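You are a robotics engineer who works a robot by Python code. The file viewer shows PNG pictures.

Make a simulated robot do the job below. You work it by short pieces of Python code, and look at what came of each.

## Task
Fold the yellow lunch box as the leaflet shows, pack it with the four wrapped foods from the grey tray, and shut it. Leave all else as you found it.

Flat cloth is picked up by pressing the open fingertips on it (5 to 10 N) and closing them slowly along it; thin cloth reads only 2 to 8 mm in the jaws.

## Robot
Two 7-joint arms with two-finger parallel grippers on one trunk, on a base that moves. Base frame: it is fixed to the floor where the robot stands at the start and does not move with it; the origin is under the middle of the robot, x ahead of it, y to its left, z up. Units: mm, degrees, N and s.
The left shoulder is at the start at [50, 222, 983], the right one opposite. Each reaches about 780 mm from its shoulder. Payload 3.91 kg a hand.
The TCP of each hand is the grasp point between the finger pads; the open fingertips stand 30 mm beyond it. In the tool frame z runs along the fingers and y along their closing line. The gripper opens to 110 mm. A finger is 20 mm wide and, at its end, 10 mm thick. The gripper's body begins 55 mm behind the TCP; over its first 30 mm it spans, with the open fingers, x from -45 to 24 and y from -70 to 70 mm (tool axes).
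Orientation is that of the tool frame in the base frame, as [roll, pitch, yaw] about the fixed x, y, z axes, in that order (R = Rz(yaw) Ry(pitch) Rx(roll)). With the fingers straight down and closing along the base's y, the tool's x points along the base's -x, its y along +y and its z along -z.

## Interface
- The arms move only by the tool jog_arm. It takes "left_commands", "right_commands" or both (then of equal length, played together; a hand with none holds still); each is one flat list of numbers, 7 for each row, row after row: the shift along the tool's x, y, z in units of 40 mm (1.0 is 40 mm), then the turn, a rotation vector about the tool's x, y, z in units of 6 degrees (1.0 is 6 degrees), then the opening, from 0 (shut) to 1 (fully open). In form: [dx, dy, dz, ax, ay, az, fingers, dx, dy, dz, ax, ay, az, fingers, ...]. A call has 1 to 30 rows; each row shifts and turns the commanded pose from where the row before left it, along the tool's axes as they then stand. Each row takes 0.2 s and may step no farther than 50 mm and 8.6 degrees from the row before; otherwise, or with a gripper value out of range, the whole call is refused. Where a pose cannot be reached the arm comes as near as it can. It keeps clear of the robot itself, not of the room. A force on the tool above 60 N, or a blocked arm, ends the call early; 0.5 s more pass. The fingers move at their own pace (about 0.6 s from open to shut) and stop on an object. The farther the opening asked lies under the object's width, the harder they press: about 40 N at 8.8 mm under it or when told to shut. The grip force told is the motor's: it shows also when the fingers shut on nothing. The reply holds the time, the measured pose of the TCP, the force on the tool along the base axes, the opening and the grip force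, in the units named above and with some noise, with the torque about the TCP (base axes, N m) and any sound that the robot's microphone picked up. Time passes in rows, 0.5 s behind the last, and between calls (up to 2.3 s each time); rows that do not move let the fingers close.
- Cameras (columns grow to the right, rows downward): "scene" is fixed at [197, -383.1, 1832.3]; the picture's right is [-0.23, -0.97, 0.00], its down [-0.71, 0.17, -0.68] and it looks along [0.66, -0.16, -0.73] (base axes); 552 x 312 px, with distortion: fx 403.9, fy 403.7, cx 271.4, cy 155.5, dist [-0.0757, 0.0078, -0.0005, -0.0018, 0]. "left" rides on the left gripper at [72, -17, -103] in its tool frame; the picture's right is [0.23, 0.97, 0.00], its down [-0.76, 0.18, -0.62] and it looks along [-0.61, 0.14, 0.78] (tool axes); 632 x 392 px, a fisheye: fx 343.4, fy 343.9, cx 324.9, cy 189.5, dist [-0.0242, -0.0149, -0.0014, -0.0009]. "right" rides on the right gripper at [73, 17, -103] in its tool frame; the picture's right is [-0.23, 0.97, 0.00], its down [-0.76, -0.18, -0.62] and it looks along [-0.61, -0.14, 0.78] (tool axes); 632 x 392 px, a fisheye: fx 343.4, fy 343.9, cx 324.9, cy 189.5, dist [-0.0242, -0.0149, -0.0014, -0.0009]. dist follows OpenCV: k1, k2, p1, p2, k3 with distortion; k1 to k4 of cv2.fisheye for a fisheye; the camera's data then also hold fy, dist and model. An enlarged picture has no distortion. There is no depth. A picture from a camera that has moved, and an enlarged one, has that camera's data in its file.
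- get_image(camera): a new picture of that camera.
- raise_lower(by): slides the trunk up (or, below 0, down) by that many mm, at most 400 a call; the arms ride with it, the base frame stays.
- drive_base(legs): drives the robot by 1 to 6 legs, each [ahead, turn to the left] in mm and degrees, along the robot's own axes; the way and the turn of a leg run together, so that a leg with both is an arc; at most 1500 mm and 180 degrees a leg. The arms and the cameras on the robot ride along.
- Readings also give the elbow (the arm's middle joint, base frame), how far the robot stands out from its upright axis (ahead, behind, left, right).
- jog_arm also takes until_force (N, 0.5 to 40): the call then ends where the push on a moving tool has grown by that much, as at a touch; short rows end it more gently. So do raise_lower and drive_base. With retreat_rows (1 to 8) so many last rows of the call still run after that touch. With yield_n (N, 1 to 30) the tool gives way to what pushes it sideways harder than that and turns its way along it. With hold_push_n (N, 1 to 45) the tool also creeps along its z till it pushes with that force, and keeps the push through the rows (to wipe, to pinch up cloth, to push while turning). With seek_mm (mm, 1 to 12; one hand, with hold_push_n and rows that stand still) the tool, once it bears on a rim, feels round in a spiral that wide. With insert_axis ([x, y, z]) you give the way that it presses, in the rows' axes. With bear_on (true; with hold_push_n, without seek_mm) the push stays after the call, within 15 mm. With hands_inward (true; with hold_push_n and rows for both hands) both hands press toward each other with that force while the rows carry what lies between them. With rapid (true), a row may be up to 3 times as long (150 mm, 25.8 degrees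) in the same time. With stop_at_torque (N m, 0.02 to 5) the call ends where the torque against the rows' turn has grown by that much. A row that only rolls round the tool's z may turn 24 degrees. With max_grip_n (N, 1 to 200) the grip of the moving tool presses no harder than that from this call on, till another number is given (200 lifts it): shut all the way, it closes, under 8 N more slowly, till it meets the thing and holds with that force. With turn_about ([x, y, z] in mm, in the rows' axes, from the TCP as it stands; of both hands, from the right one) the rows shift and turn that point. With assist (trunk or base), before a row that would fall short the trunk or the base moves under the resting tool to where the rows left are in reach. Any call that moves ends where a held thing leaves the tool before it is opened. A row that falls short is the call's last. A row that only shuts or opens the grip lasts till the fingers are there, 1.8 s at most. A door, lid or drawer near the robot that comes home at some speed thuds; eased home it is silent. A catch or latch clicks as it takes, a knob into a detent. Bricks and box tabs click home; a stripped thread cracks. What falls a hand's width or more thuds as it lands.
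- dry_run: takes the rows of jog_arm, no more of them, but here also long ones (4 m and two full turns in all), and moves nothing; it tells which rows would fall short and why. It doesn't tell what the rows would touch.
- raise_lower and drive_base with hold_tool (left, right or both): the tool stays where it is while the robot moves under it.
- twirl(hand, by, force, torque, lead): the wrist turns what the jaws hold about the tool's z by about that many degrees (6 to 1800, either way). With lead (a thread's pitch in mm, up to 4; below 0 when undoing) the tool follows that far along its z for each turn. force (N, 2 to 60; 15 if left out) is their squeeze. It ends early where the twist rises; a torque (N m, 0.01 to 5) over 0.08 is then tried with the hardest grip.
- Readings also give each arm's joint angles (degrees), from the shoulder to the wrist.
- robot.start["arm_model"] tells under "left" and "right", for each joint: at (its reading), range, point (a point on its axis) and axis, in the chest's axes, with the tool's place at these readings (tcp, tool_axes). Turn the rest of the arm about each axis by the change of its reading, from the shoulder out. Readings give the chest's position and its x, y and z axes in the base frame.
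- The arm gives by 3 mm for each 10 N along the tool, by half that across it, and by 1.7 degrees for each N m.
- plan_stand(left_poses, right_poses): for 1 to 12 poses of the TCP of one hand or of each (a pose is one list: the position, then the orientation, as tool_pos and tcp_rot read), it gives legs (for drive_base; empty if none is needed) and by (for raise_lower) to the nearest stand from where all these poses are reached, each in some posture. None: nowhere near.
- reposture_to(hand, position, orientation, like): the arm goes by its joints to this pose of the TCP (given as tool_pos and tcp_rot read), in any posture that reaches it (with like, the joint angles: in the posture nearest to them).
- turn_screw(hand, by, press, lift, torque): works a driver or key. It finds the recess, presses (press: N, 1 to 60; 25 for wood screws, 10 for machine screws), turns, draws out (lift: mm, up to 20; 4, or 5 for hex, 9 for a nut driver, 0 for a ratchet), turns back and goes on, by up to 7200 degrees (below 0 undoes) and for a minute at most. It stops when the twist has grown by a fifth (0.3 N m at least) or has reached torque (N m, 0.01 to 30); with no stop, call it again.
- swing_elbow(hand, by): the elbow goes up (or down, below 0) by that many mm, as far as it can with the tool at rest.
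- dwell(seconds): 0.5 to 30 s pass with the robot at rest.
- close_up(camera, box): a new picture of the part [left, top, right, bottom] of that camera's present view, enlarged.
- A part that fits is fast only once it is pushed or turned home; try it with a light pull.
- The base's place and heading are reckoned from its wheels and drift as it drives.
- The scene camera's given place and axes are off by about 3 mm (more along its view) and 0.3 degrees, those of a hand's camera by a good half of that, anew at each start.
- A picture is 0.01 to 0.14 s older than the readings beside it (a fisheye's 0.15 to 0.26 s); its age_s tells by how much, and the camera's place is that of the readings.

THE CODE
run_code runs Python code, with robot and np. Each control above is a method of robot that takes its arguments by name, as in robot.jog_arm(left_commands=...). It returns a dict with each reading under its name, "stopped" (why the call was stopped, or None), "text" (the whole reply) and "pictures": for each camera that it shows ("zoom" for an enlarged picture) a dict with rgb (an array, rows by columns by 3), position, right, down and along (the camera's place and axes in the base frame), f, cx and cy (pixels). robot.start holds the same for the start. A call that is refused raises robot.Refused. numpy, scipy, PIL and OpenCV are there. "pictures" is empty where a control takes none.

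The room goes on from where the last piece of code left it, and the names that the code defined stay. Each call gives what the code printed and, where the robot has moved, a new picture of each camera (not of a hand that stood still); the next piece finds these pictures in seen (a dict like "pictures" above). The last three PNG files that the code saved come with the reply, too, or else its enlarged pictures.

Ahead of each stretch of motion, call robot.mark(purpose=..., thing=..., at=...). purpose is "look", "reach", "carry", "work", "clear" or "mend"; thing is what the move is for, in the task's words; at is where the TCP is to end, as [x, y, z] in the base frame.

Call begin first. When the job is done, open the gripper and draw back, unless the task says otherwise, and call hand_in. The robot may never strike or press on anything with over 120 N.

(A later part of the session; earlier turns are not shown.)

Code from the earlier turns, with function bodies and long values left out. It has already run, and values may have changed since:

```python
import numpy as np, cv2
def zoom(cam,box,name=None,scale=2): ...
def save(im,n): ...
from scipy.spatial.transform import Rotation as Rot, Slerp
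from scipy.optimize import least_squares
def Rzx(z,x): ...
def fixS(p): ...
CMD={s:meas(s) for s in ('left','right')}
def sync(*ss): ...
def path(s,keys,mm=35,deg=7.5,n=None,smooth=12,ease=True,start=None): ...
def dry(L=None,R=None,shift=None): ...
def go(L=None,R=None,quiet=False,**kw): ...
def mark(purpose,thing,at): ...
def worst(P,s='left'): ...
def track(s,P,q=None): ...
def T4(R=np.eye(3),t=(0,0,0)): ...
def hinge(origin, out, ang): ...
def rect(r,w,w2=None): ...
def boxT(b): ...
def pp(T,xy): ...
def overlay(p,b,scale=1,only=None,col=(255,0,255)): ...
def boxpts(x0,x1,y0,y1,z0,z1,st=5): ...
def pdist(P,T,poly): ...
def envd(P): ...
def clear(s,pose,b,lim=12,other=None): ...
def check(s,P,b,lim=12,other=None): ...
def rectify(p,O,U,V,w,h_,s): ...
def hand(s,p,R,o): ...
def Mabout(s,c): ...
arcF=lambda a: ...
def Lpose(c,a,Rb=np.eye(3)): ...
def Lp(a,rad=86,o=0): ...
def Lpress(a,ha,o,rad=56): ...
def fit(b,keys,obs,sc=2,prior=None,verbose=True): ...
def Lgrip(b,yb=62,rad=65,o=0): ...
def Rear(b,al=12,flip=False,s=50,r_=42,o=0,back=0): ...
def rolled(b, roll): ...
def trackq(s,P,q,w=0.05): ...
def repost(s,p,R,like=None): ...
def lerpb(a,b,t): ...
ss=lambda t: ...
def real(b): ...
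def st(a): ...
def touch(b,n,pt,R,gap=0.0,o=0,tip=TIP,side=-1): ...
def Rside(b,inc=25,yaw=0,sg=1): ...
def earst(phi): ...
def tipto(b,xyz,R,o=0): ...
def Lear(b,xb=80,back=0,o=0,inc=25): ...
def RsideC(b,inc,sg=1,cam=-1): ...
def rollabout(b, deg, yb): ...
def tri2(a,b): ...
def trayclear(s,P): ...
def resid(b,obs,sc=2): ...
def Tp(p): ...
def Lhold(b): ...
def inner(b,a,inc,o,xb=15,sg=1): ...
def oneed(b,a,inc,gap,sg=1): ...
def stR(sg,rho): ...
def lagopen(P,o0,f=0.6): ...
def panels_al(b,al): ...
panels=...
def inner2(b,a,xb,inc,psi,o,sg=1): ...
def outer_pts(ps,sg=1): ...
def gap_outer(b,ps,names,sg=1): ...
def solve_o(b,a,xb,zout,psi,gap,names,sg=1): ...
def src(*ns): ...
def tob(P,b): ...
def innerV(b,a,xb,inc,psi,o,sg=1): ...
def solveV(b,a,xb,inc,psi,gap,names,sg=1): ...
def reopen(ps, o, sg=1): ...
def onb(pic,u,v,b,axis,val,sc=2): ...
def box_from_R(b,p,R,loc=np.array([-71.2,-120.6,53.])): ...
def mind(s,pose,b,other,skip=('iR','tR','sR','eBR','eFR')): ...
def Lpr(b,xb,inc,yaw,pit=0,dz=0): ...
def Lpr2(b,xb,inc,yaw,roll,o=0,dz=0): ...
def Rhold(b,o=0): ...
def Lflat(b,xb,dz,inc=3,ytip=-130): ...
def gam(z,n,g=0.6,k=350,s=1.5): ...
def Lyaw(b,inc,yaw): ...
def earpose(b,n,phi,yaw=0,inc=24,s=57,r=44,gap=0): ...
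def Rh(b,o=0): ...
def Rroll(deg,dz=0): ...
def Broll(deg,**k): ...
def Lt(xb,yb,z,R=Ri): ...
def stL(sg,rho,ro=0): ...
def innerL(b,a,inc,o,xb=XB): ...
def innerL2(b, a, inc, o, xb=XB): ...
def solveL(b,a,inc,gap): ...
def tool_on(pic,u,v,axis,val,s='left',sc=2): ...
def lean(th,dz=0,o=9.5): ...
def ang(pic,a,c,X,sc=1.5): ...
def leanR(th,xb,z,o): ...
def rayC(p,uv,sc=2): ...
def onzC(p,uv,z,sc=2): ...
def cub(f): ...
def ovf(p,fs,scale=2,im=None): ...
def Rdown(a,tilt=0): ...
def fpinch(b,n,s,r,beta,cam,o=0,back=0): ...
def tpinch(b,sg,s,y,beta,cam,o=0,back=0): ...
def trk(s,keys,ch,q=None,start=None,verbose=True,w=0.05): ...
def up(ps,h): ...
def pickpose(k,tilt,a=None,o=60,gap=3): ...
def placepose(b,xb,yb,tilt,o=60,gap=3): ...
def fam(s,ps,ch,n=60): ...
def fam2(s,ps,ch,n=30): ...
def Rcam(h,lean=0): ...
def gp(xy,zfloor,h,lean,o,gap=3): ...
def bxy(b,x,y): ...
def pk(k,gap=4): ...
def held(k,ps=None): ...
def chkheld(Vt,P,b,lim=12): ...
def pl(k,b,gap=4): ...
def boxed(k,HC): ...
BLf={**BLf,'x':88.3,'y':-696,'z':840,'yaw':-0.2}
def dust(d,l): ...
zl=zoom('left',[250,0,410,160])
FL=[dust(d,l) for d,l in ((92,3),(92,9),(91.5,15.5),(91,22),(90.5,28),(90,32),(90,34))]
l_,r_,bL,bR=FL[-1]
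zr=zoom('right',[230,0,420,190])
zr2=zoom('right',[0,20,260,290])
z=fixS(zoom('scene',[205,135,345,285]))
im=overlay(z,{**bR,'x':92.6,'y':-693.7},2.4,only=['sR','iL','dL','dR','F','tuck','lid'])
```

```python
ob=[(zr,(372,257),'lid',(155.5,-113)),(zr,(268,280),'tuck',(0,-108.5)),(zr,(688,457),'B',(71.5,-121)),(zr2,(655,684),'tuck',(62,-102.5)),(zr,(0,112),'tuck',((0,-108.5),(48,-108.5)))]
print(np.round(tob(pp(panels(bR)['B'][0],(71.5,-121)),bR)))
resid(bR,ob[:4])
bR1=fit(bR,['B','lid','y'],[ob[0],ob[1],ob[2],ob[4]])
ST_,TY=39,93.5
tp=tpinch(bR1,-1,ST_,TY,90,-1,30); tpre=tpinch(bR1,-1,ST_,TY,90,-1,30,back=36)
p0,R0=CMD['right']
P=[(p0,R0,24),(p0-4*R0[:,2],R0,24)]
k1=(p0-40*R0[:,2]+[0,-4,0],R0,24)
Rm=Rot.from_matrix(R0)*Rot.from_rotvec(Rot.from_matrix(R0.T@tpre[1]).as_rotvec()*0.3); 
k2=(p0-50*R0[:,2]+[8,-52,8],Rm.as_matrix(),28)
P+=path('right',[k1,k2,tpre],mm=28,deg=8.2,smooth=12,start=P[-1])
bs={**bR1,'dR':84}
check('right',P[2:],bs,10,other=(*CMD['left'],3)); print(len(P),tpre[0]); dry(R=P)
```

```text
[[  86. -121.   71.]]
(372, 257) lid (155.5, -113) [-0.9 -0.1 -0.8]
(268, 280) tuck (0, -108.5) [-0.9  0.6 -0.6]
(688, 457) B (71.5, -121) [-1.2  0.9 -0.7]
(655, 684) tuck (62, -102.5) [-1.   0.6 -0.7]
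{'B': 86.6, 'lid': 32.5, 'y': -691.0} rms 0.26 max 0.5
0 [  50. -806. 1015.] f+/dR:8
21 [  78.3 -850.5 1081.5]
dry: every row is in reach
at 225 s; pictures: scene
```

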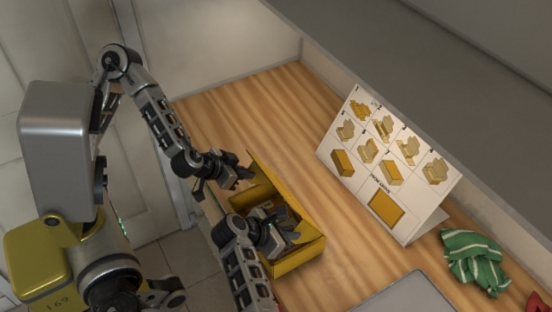

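```python
mark('reach',"the lid's front tuck flap",tpre[0])
rr=go(R=P)
```

```text
t 230.4 stopped None
L p [  61.3 -582.5 1004.5] err [-2.3  0.4  0.6] [ 0.1 -0.2  0.2] F [-1.1  2.5  3.3] T [0.07, -0.07, 0.07] open 2.3 17.5 
   q [137, 13, -123, 122, 68, -62, 113] elbow [-135. -345. 1283.]
R p [  79.1 -849.3 1083.6] err [0.8 1.2 2.1] [ 0.1  0.1 -0. ] F [ 0.1  0.7 -0.9] T [-0.0, 0.02, 0.05] open 30.7 0.0 
   q [79, 70, -74, 88, -6, 71, 67] elbow [ -198. -1116.  1056.]
  > right joints allow a turn about the tool's z of: [110.0, -280.0]
  > stops so far: 1, the hardest at 67 N
at 230 s; pictures: scene, right
```

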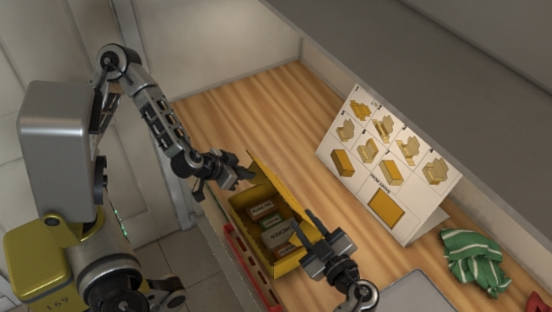

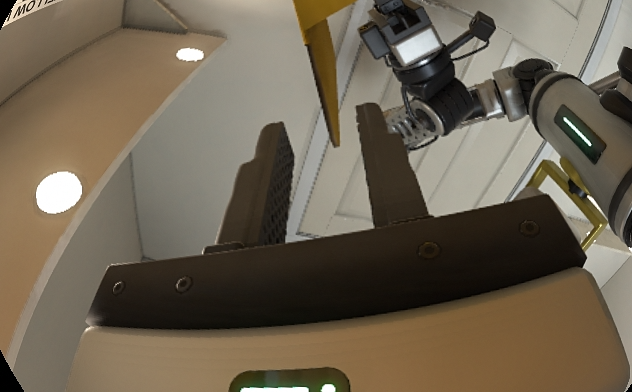

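```python
zr=zoom('right',[240,0,420,180]); im=overlay(zr,bs,2,only=['dR','tuck']); save(np.uint8(np.clip((im/255.)**0.6*350,0,255)),'a.png')
z=fixS(zoom('scene',[255,195,345,285])); gam(z,'b.png',0.7,320,2.3)
```

```text
at 230 s; pictures: a.png, b.png
```

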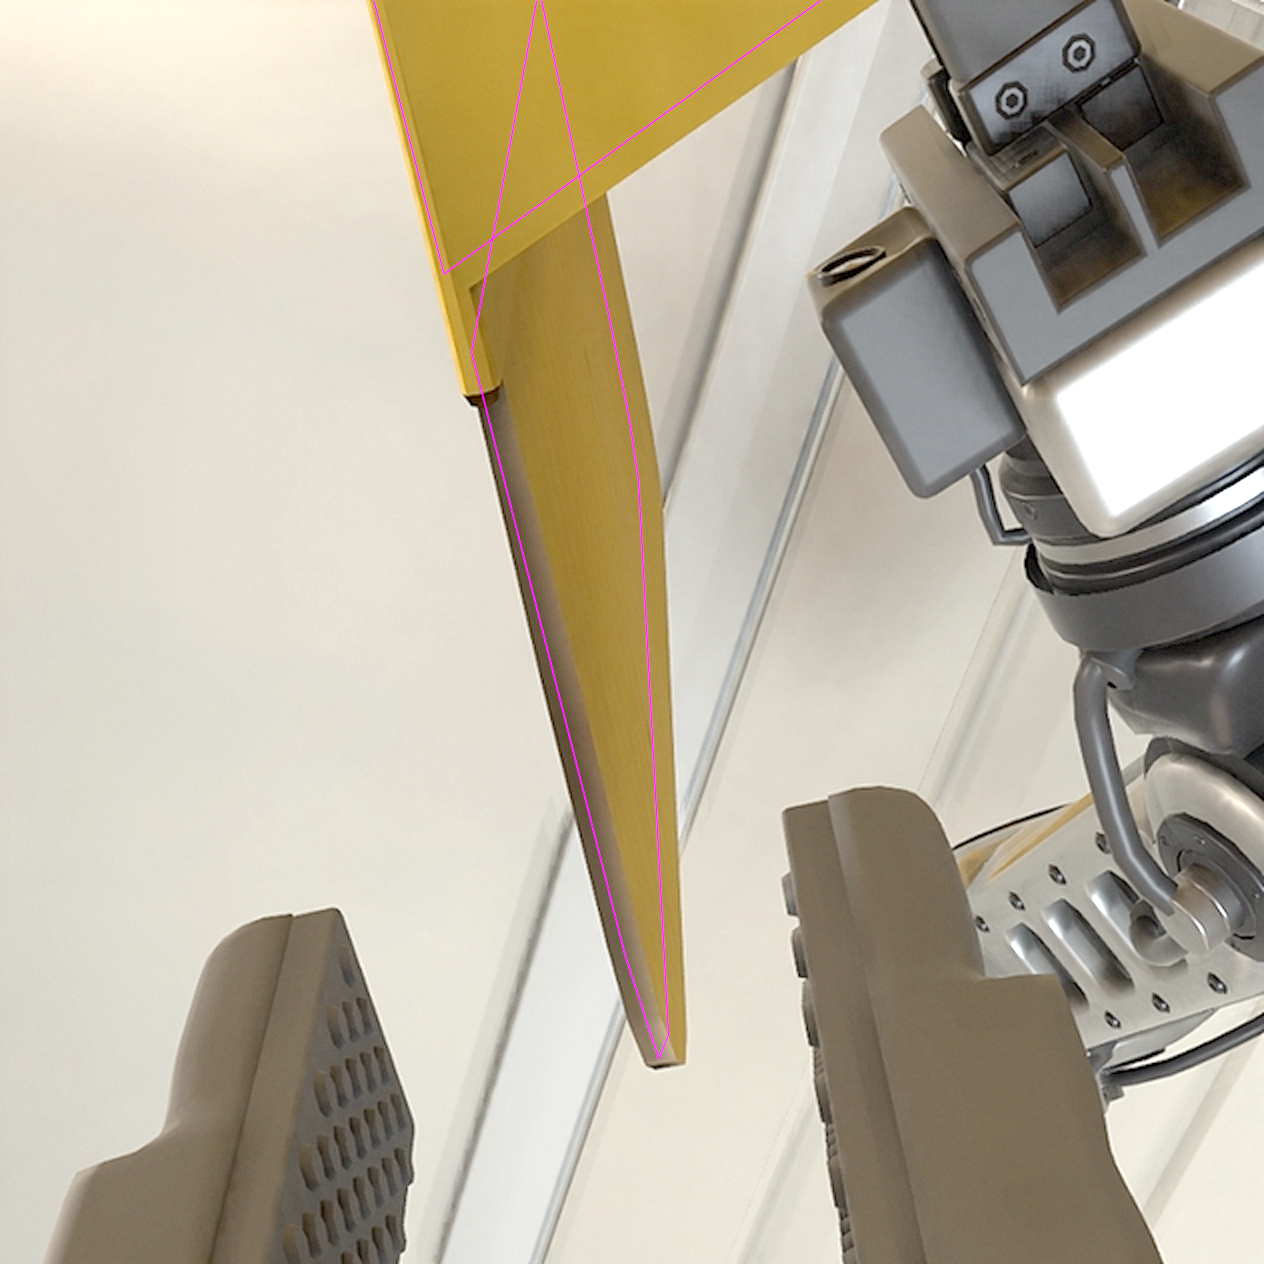

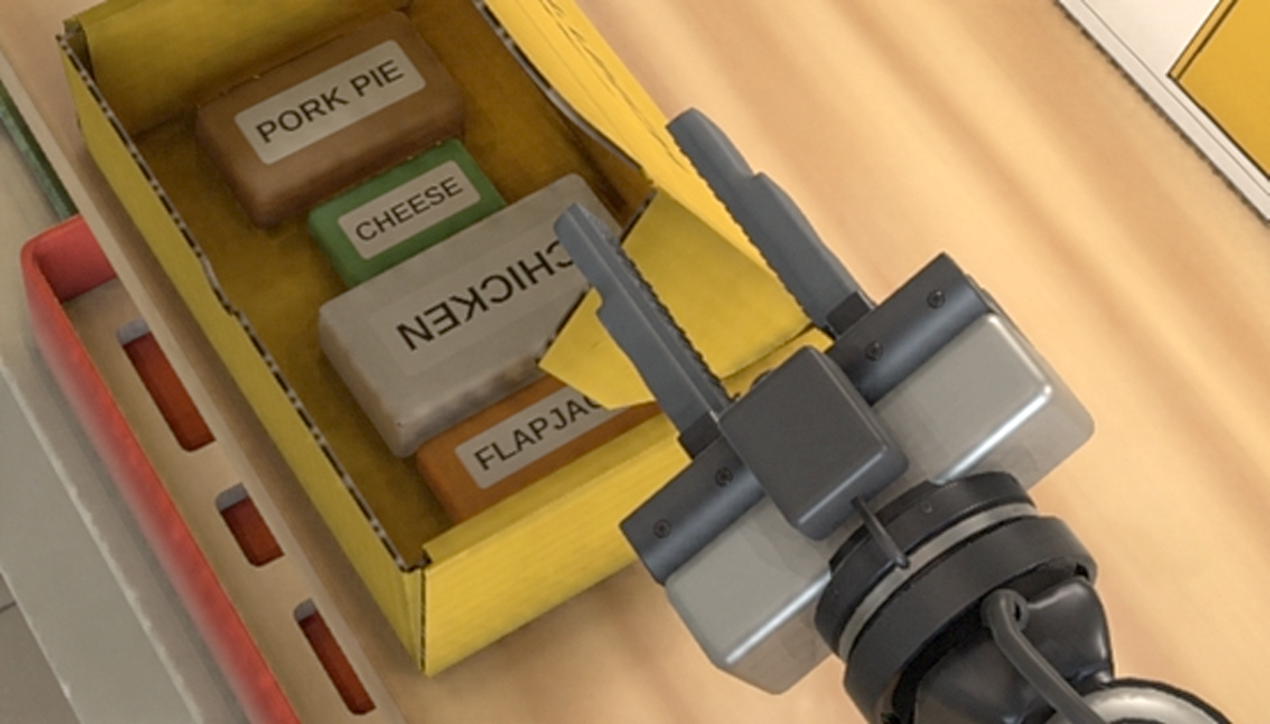

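```python
z['sc']=2.3
im=overlay(z,{**bs,'x':bs['x']+0.0,'y':-693.7},2.3,only=['dR','sR','tR','tuck']); save(np.uint8(np.clip((im/255.)**0.7*320,0,255)),'b.png')
for d in (84,80,76):
    b_={**bs,'dR':d}; T=panels(b_)['dR'][0]; out=[]
    for uv in ((468,288),(605,192),(875,0)):
        o,dd=rayC(zr,uv); n=T[:3,2]; P0=T[:3,3]-1.4*n; X=o+dd*((P0-o)@n)/(dd@n); out.append(np.round(np.linalg.solve(T,[*X,1])[:2],1))
    o,dd=rayC(z,(540,365),2.3); o=o+[0,2.5,0]; n=T[:3,2]; X=o+dd*((T[:3,3]-o)@n)/(dd@n)
    print(d,out,'scene corner',np.round(np.linalg.solve(T,[*X,1])[:2],1))
resid(bs,[(zr,(482,398),'lid',(155.5,-113)),(zr,(664,1064),'tuck',(62,-102.5))])
```

```text
84 [array([  1.6, 150.4]), array([ 11.7, 146.9]), array([ 29.7, 140.4])] scene corner [ 66.3 123.6]
80 [array([  1.8, 150.4]), array([ 11.9, 146.7]), array([ 29.9, 140.1])] scene corner [ 65.2 132.8]
76 [array([  1.9, 150.4]), array([ 12.2, 146.6]), array([ 30.3, 139.9])] scene corner [ 64.5 141.8]
(482, 398) lid (155.5, -113) [-1.3 -0.4  1.4]
(664, 1064) tuck (62, -102.5) [-0.6 -0.3  0.3]
at 230 s; pictures: b.png
```

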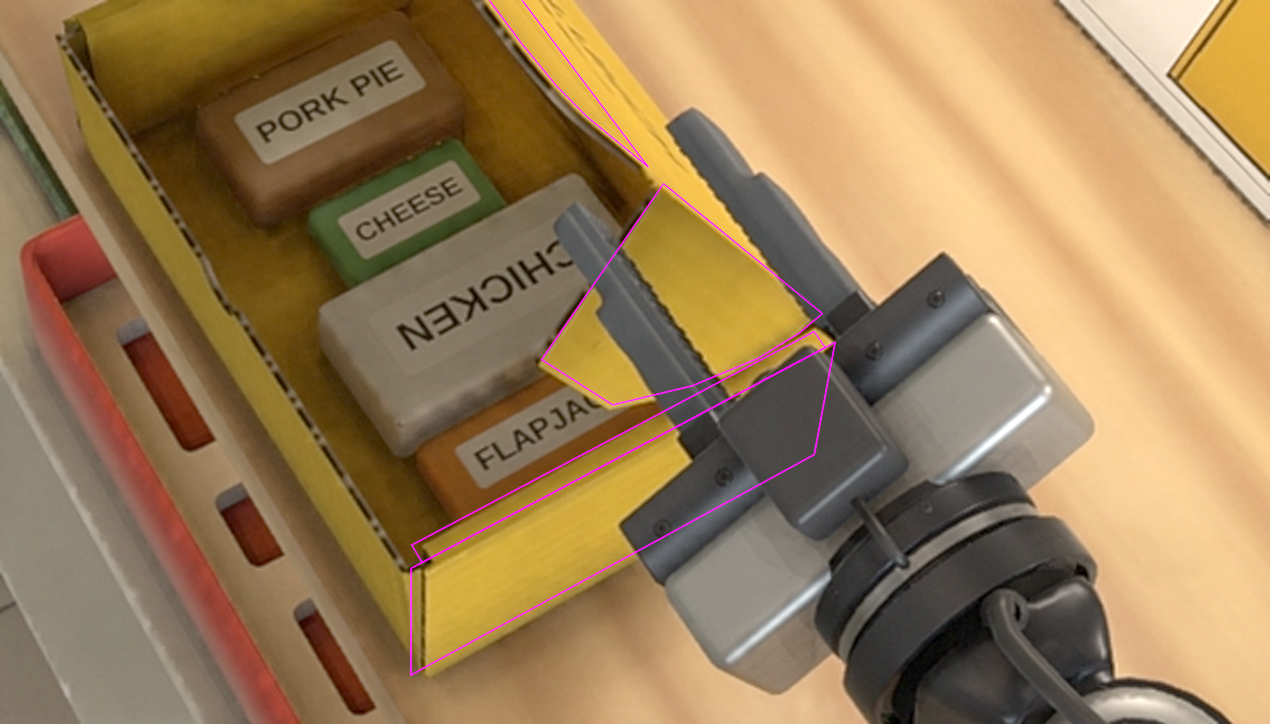

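```python
sync('right')
bT={**bs,'dR':83,'x':bs['x']-0.8,'z':bs['z']+0.7}
tp=tpinch(bT,-1,ST_,TY,90,-1,22)
P=path('right',[tp],n=3)+[(tp[0],tp[1],0)]
mark('reach',"the lid's front tuck flap",tp[0])
rr=go(R=P,max_grip_n=22)
```

```text
t 233.4 stopped None
L p [  61.4 -582.5 1004.3] err [-2.2  0.4  0.4] [ 0.1 -0.2  0.2] F [-0.8  0.8  3.2] T [0.05, 0.01, 0.04] open 2.3 16.7 
   q [137, 13, -123, 122, 68, -62, 113] elbow [-135. -345. 1283.]
R p [  77.1 -814.5 1082.5] err [-0.5 -0.   0.3] [-0.2 -0.2  0.2] F [-2.2 -0.1  2.2] T [-0.05, 0.01, 0.02] open 1.9 21.0 
   q [81, 68, -76, 92, -6, 64, 66] elbow [ -191. -1111.  1056.]
  > right joints allow a turn about the tool's z of: [120.0, -280.0]
  > stops so far: 1, the hardest at 67 N
at 233 s; pictures: scene, right
```

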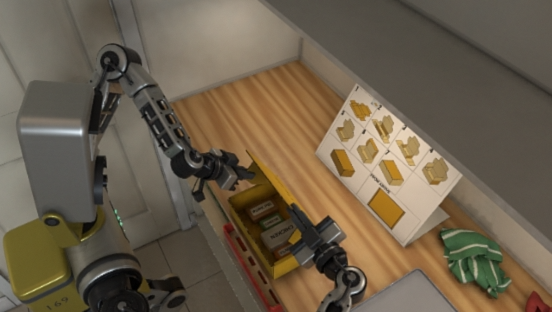

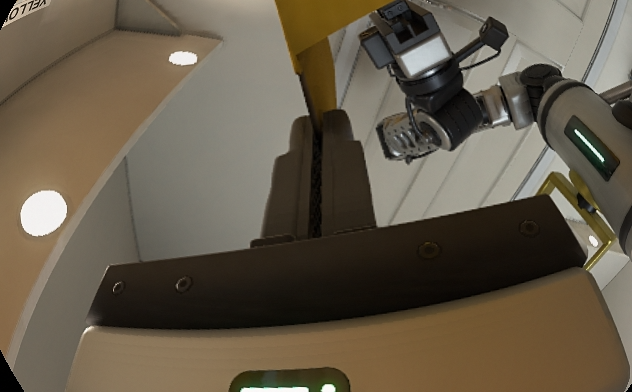

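```python
zr=zoom('right',[240,0,420,180]); im=overlay(zr,bT,2,only=['dR','tuck']); save(np.uint8(np.clip((im/255.)**0.6*350,0,255)),'a.png')
def tuckstate(tau,phi,B=85.5,b=None,dd=86): return {**(b or bT),'B':B,'lid':180-phi-B,'tuck':tau,'dR':dd,'dL':dd}
phi0=180-bT['B']-bT['lid']; print(phi0)
def sm(u): return u*u*(3-2*u)
N=18; w=np.ones(N); w[0]=w[-1]=0.45; w[1]=w[-2]=0.85; U=np.cumsum(w)/w.sum()
BS=[tuckstate(92*u,phi0+(32-phi0)*u,bT['B']+(85.5-bT['B'])*u) for u in U]
n0=5
BS=[bT]*n0+BS
PR=[tpinch(b,-1,ST_,TY,90,-1,0) for b in BS]
p0,R0=CMD['left']
def Rpress(ly=25,lx=0): return Rzx([np.tan(np.radians(lx)),-np.tan(np.radians(ly)),-1],[-1,0,0])
wait=tipto(BLf,(-46,62,182),Rpress(25,0),0)
PLh=[(p0,R0,26),(p0-4*R0[:,2],R0,26),(p0-22*R0[:,2]+[0,2,0],R0,26),(p0-42*R0[:,2]+[0,12,0],R0,22),(p0-50*R0[:,2]+[0,38,0],R0,14)]
Rm=(Rot.from_matrix(R0)*Rot.from_rotvec(Rot.from_matrix(R0.T@wait[1]).as_rotvec()*0.55)).as_matrix()
A=path('left',[(p0-50*R0[:,2]+[4,62,14],R0,4),(np.array([38,-520,1085.]),Rm,0),(wait[0]+[0,45,28],wait[1],0),wait],n=N,smooth=14,start=PLh[-1])
PLh+=A
BSL=[{**b,'x':BLf['x'],'y':BLf['y'],'z':BLf['z']} for b in BS]
check('left',PLh,BSL,14,other=PR)
for i,(ps,b) in enumerate(zip(PR,BS)):
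    a=[x for x in clear('right',ps,b,8) if not x.startswith(('f+/tuck','f-/tuck'))]
    if a: print('R',i,a)
print(worst(PLh)); dry(L=PLh,R=PR)
```

```text
60.87392284822954
0 [  64. -583. 1004.] f+/dL:13 f-/dL:13
1 [  61. -583. 1007.] f+/dL:13 f-/dL:13
2 [  47. -581. 1018.] f-/dL:11
R 21 ['f+/dR:6']
R 22 ['f+/dR:5']
(-215, 216)
dry: every row is in reach
at 233 s; pictures: scene, a.png
```

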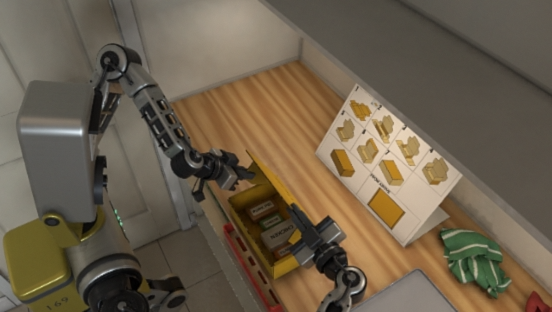

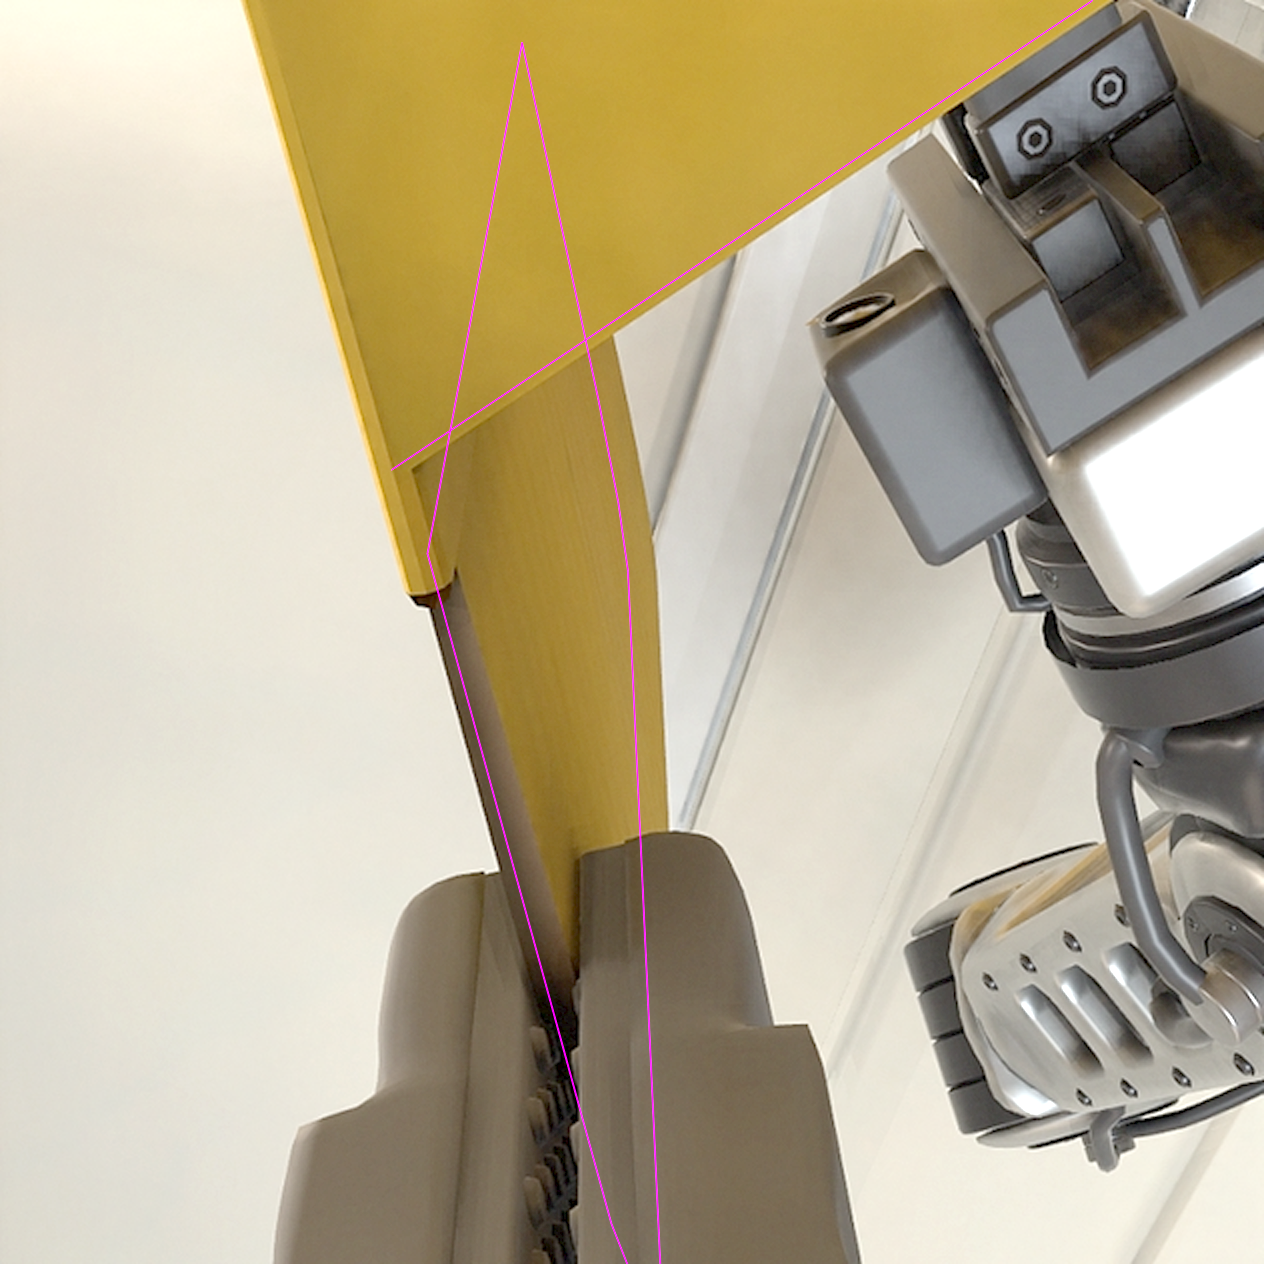

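```python
mark('work',"fold the lid's front tuck flap in",PR[-1][0])
rr=go(L=PLh,R=PR)
```

```text
t 238.7 stopped None
L p [  39.2 -620.3 1049. ] err [-3.3  0.8 -0.2] [0.2 0.  0.2] F [-0.4 -0.5  0.3] T [-0.01, 0.0, 0.0] open 0.0 1.1 
   q [125, 24, -108, 94, 134, -65, 59] elbow [-110. -294. 1227.]
R p [  22.9 -815.4  960.8] err [ 0.7 -1.1 -0. ] [0.1 0.4 0.1] F [-0.1  1.3 -0.1] T [0.17, 0.18, 0.02] open 2.2 21.3 
   q [49, 73, -63, 102, -8, 62, -71] elbow [ -234. -1122.  1014.]
  > left joints allow a turn about the tool's z of: [240.0, -130.0]
  > right joints allow a turn about the tool's z of: [260.0, -150.0]
  > stops so far: 1, the hardest at 67 N
at 239 s; pictures: scene, right, left
```

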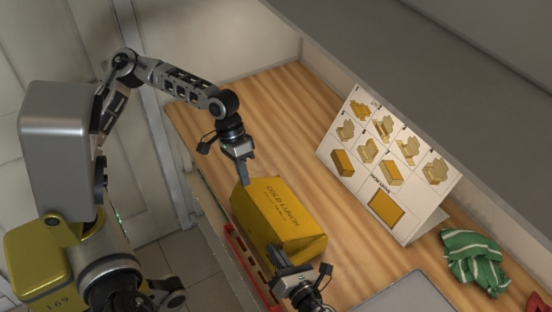

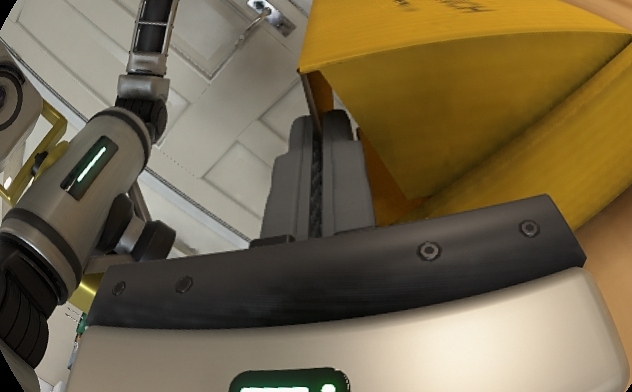

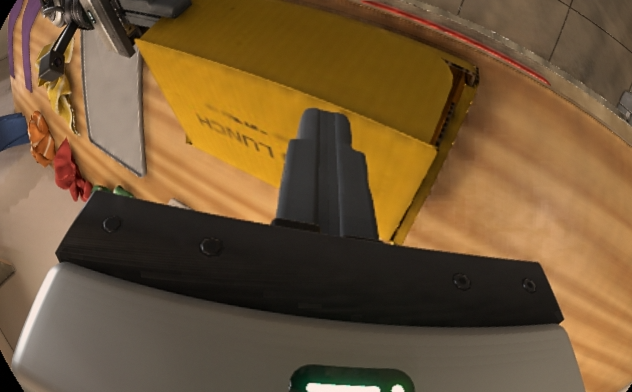

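```python
bN=BS[-1]; bNL=BSL[-1]
zl=zoom('left',[300,0,520,220]); im=overlay(zl,bNL,2,only=['dL','tuck','F','tL']); save(np.uint8(np.clip((im/255.)**0.6*330,0,255)),'a.png')
zr=zoom('right',[270,30,500,260]); im=overlay(zr,bN,2,only=['dR','tuck','tR']); save(np.uint8(np.clip((im/255.)**0.55*380,0,255)),'b.png')
z=fixS(zoom('scene',[215,165,340,290])); z['sc']=2.4; im=overlay(z,{**bN,'x':92.6,'y':-693.7,'z':838.7},2.4,only=['tuck','F','lid','sR']); save(np.uint8(np.clip((im/255.)**0.7*320,0,255)),'c.png')
```

```text
at 239 s; pictures: a.png, b.png, c.png
```

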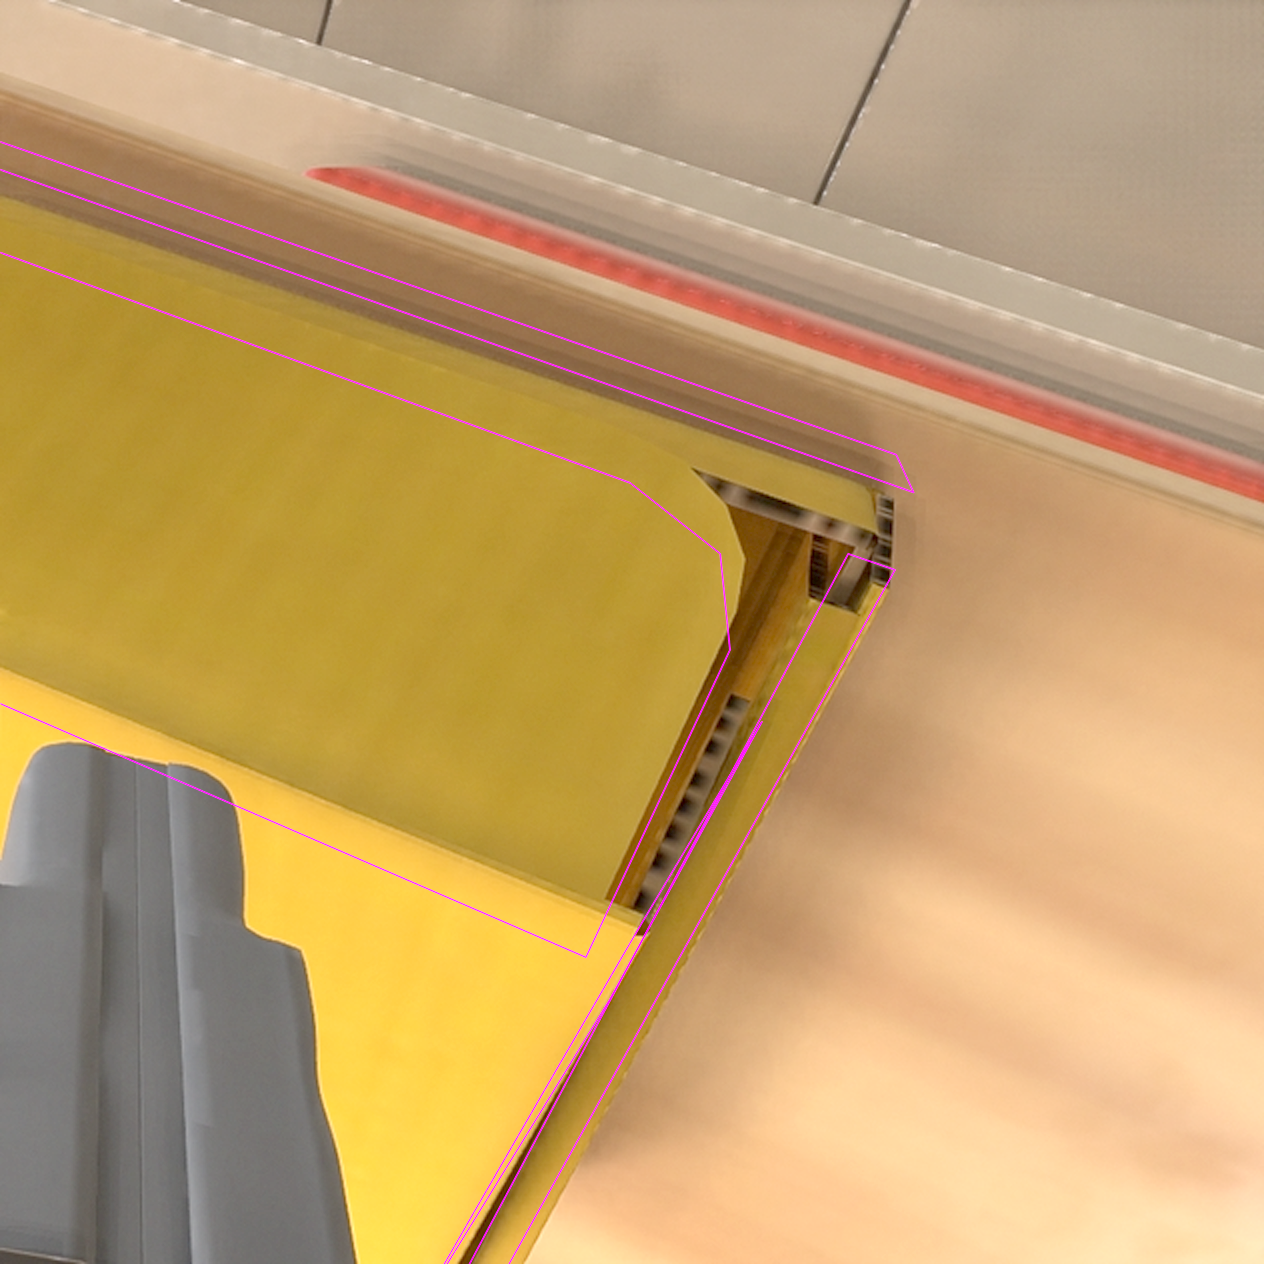

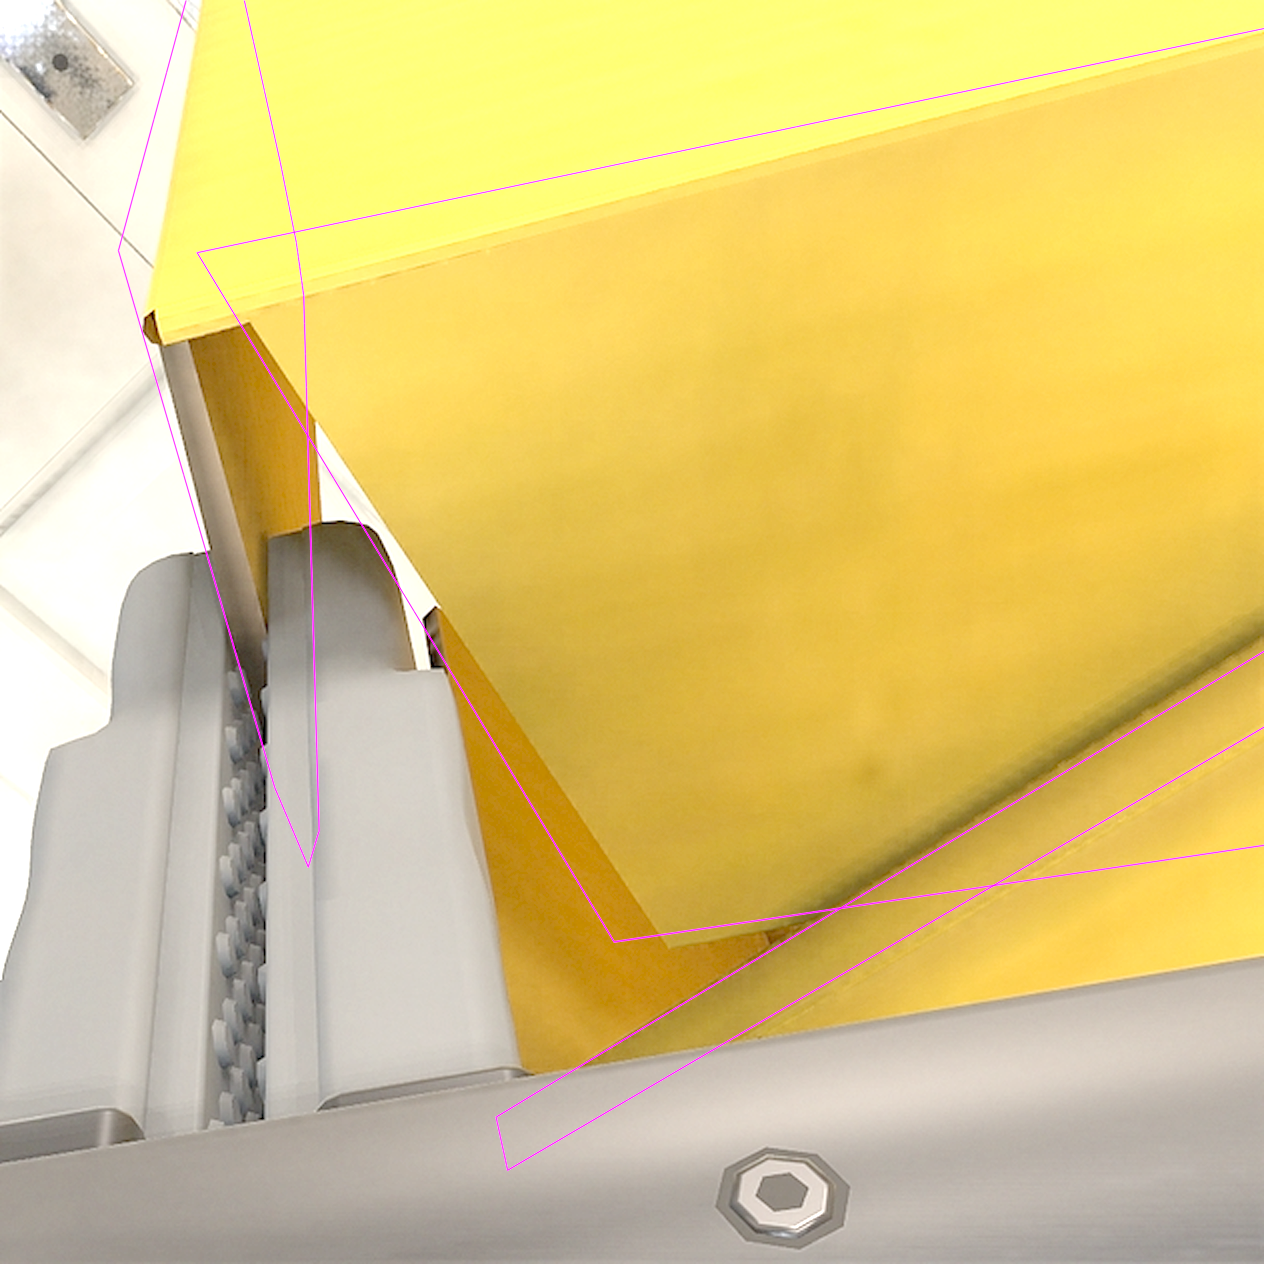

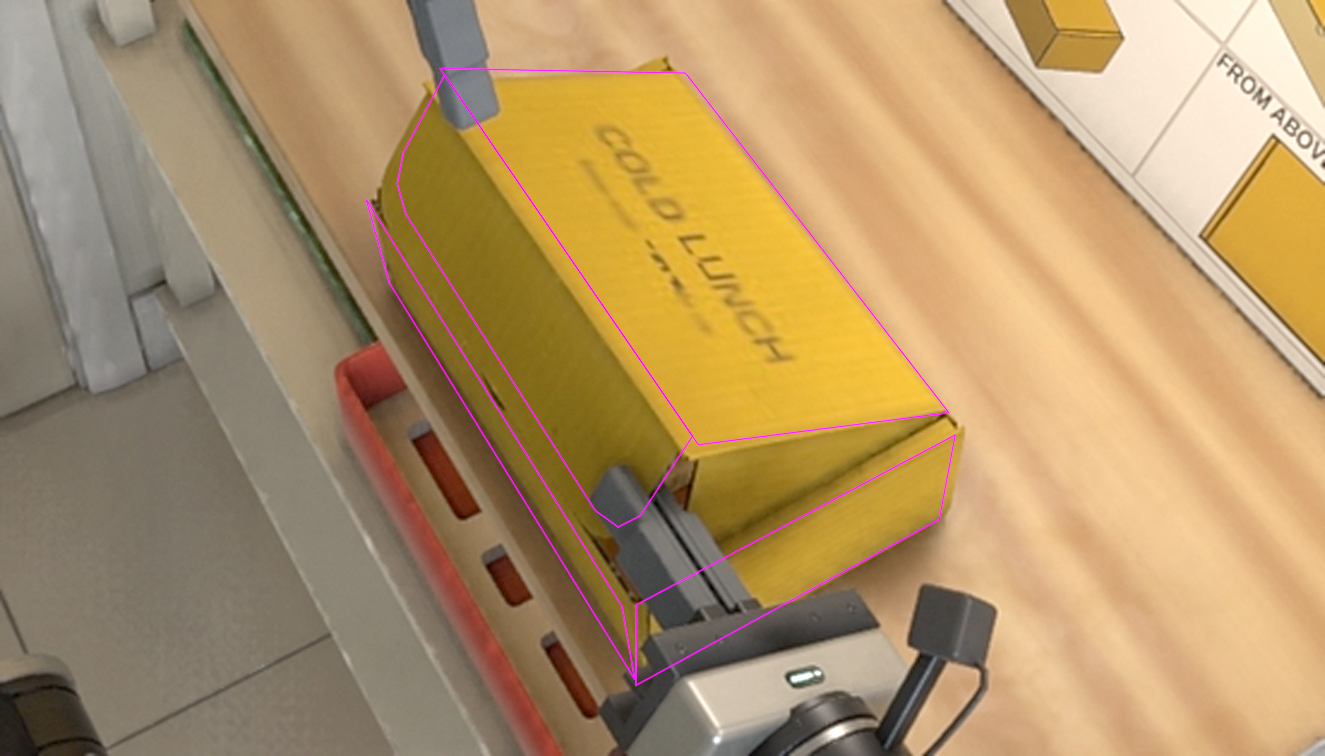

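```python
OFF={'s':np.zeros(3),'l':np.array([-4.3,-2.3,1.3]),'r':np.array([-2.5,2.4,0.8])}
def mfit(b,keys,obs,prior=1.5,verbose=True):
    """obs: (cam,pic,(u,v),panel,pt or edge,dz); scene frame; hand frames get a free small shift"""
    def res(x):
        bb={**b,**dict(zip(keys,x[:len(keys)]))}; PN=panels(bb); e=[]; of={'s':np.zeros(3),'l':OFF['l']+x[-6:-3],'r':OFF['r']+x[-3:]}
        for c,p,uv,n,ft,dz in obs:
            o,d=rayC(p,uv,p.get('sc',2)); o=o-of[c]; T=PN[n][0]; V=pp(T,ft)+T[:3,2]*dz
            if len(V)==1: e+=list(np.cross(V[0]-o,d))
            else: m=np.cross(V[1]-V[0],d); e.append((V[0]-o)@m/np.linalg.norm(m))
        return np.r_[e,[(x[i]-b[k])*0.02 for i,k in enumerate(keys)],x[-6:]/prior*0.6]
    o=least_squares(res,[b[k] for k in keys]+[0]*6); out={**b,**{k:float(v) for k,v in zip(keys,o.x)}}
    of={'s':np.zeros(3),'l':OFF['l']+o.x[-6:-3],'r':OFF['r']+o.x[-3:]}
    if verbose:
        print({k:round(out[k],1) for k in keys},'phi',round(180-out['B']-out['lid'],1),'offs',of['l'],of['r'])
        i=0
        for c,p,uv,n,ft,dz in obs:
            m=3 if np.ndim(ft)==1 else 1; r_=np.linalg.norm(o.fun[i:i+m]); i+=m
            if r_>1.2: print('   ',c,uv,n,round(r_,1))
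    return out,of
def sh(b,o): return {**b,'x':b['x']+o[0],'y':b['y']+o[1],'z':b['z']+o[2]}
obs=[('l',zl,(876,541),'F',(71.5,-121.5),0),('l',zl,(720,490),'F',((71.5,-121),(71.5,0)),0),('l',zl,(882,582),'sL',(73.5,81),0),('l',zl,(886,497),'sL',(0,81),0),
('l',zl,(641,928),'lid',(155.5,113),0),('l',zl,(0,668),'lid',((155.5,113),(155.5,0)),0),('l',zl,(738,612),'tuck',(48,108.5),-1.4),('l',zl,(740,699),'dL',(64.5,-126),0),('l',zl,(330,317),'tuck',((68,88),(68,0)),-1.4),('l',zl,(465,1250),'lid',((0,113),(155,113)),0),
('s',z,(693,460),'lid',(155.5,-113),0),('s',z,(428,88),'lid',(155.5,113),0),('s',z,(948,413),'lid',(0,-113),0),('s',z,(958,428),'sR',(73.5,81),0),('s',z,(665,60),'sL',(73.5,-81),0),('s',z,(374,203),'F',(71.5,-121.5),0),('s',z,(942,520),'sR',(0,81),0),('s',z,(495,392),'tuck',((68,88),(68,0)),-1.4),
('r',zr,(152,328),'lid',(155.5,-113),0),('r',zr,(668,946),'dR',(64.5,126),-1.4),('r',zr,(1264,45),'lid',((0,-113),(155,-113)),0),('r',zr,(320,480),'tuck',((68,88),(68,0)),1.4) ]
obs=obs[:-1]
b0={**bN,'x':92.6,'y':-693.7,'z':838.7}
bF,of=mfit(b0,['x','y','yaw','B','lid','tuck','F','dL','dR'],obs)
im=overlay(zl,sh(bF,of['l']),2,only=['dL','tuck','F','tL']); save(np.uint8(np.clip((im/255.)**0.6*330,0,255)),'a.png')
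im=overlay(zr,sh(bF,of['r']),2,only=['dR','tuck','tR']); save(np.uint8(np.clip((im/255.)**0.55*380,0,255)),'b.png')
im=overlay(z,bF,2.4,only=['tuck','F','lid','sR']); save(np.uint8(np.clip((im/255.)**0.7*320,0,255)),'c.png')
```

```text
{'x': 94.4, 'y': -694.8, 'yaw': 0.5, 'B': 88.4, 'lid': 62.4, 'tuck': 87.6, 'F': 86.7, 'dL': 88.9, 'dR': 90.0} phi 29.2 offs [ 0.9 -0.9  1.2] [-0.6  3.2  2.8]
    l (886, 497) sL 2.2
    l (738, 612) tuck 1.3
    l (330, 317) tuck 1.4
    s (958, 428) sR 1.9
    s (942, 520) sR 2.2
at 239 s; pictures: a.png, b.png, c.png
```

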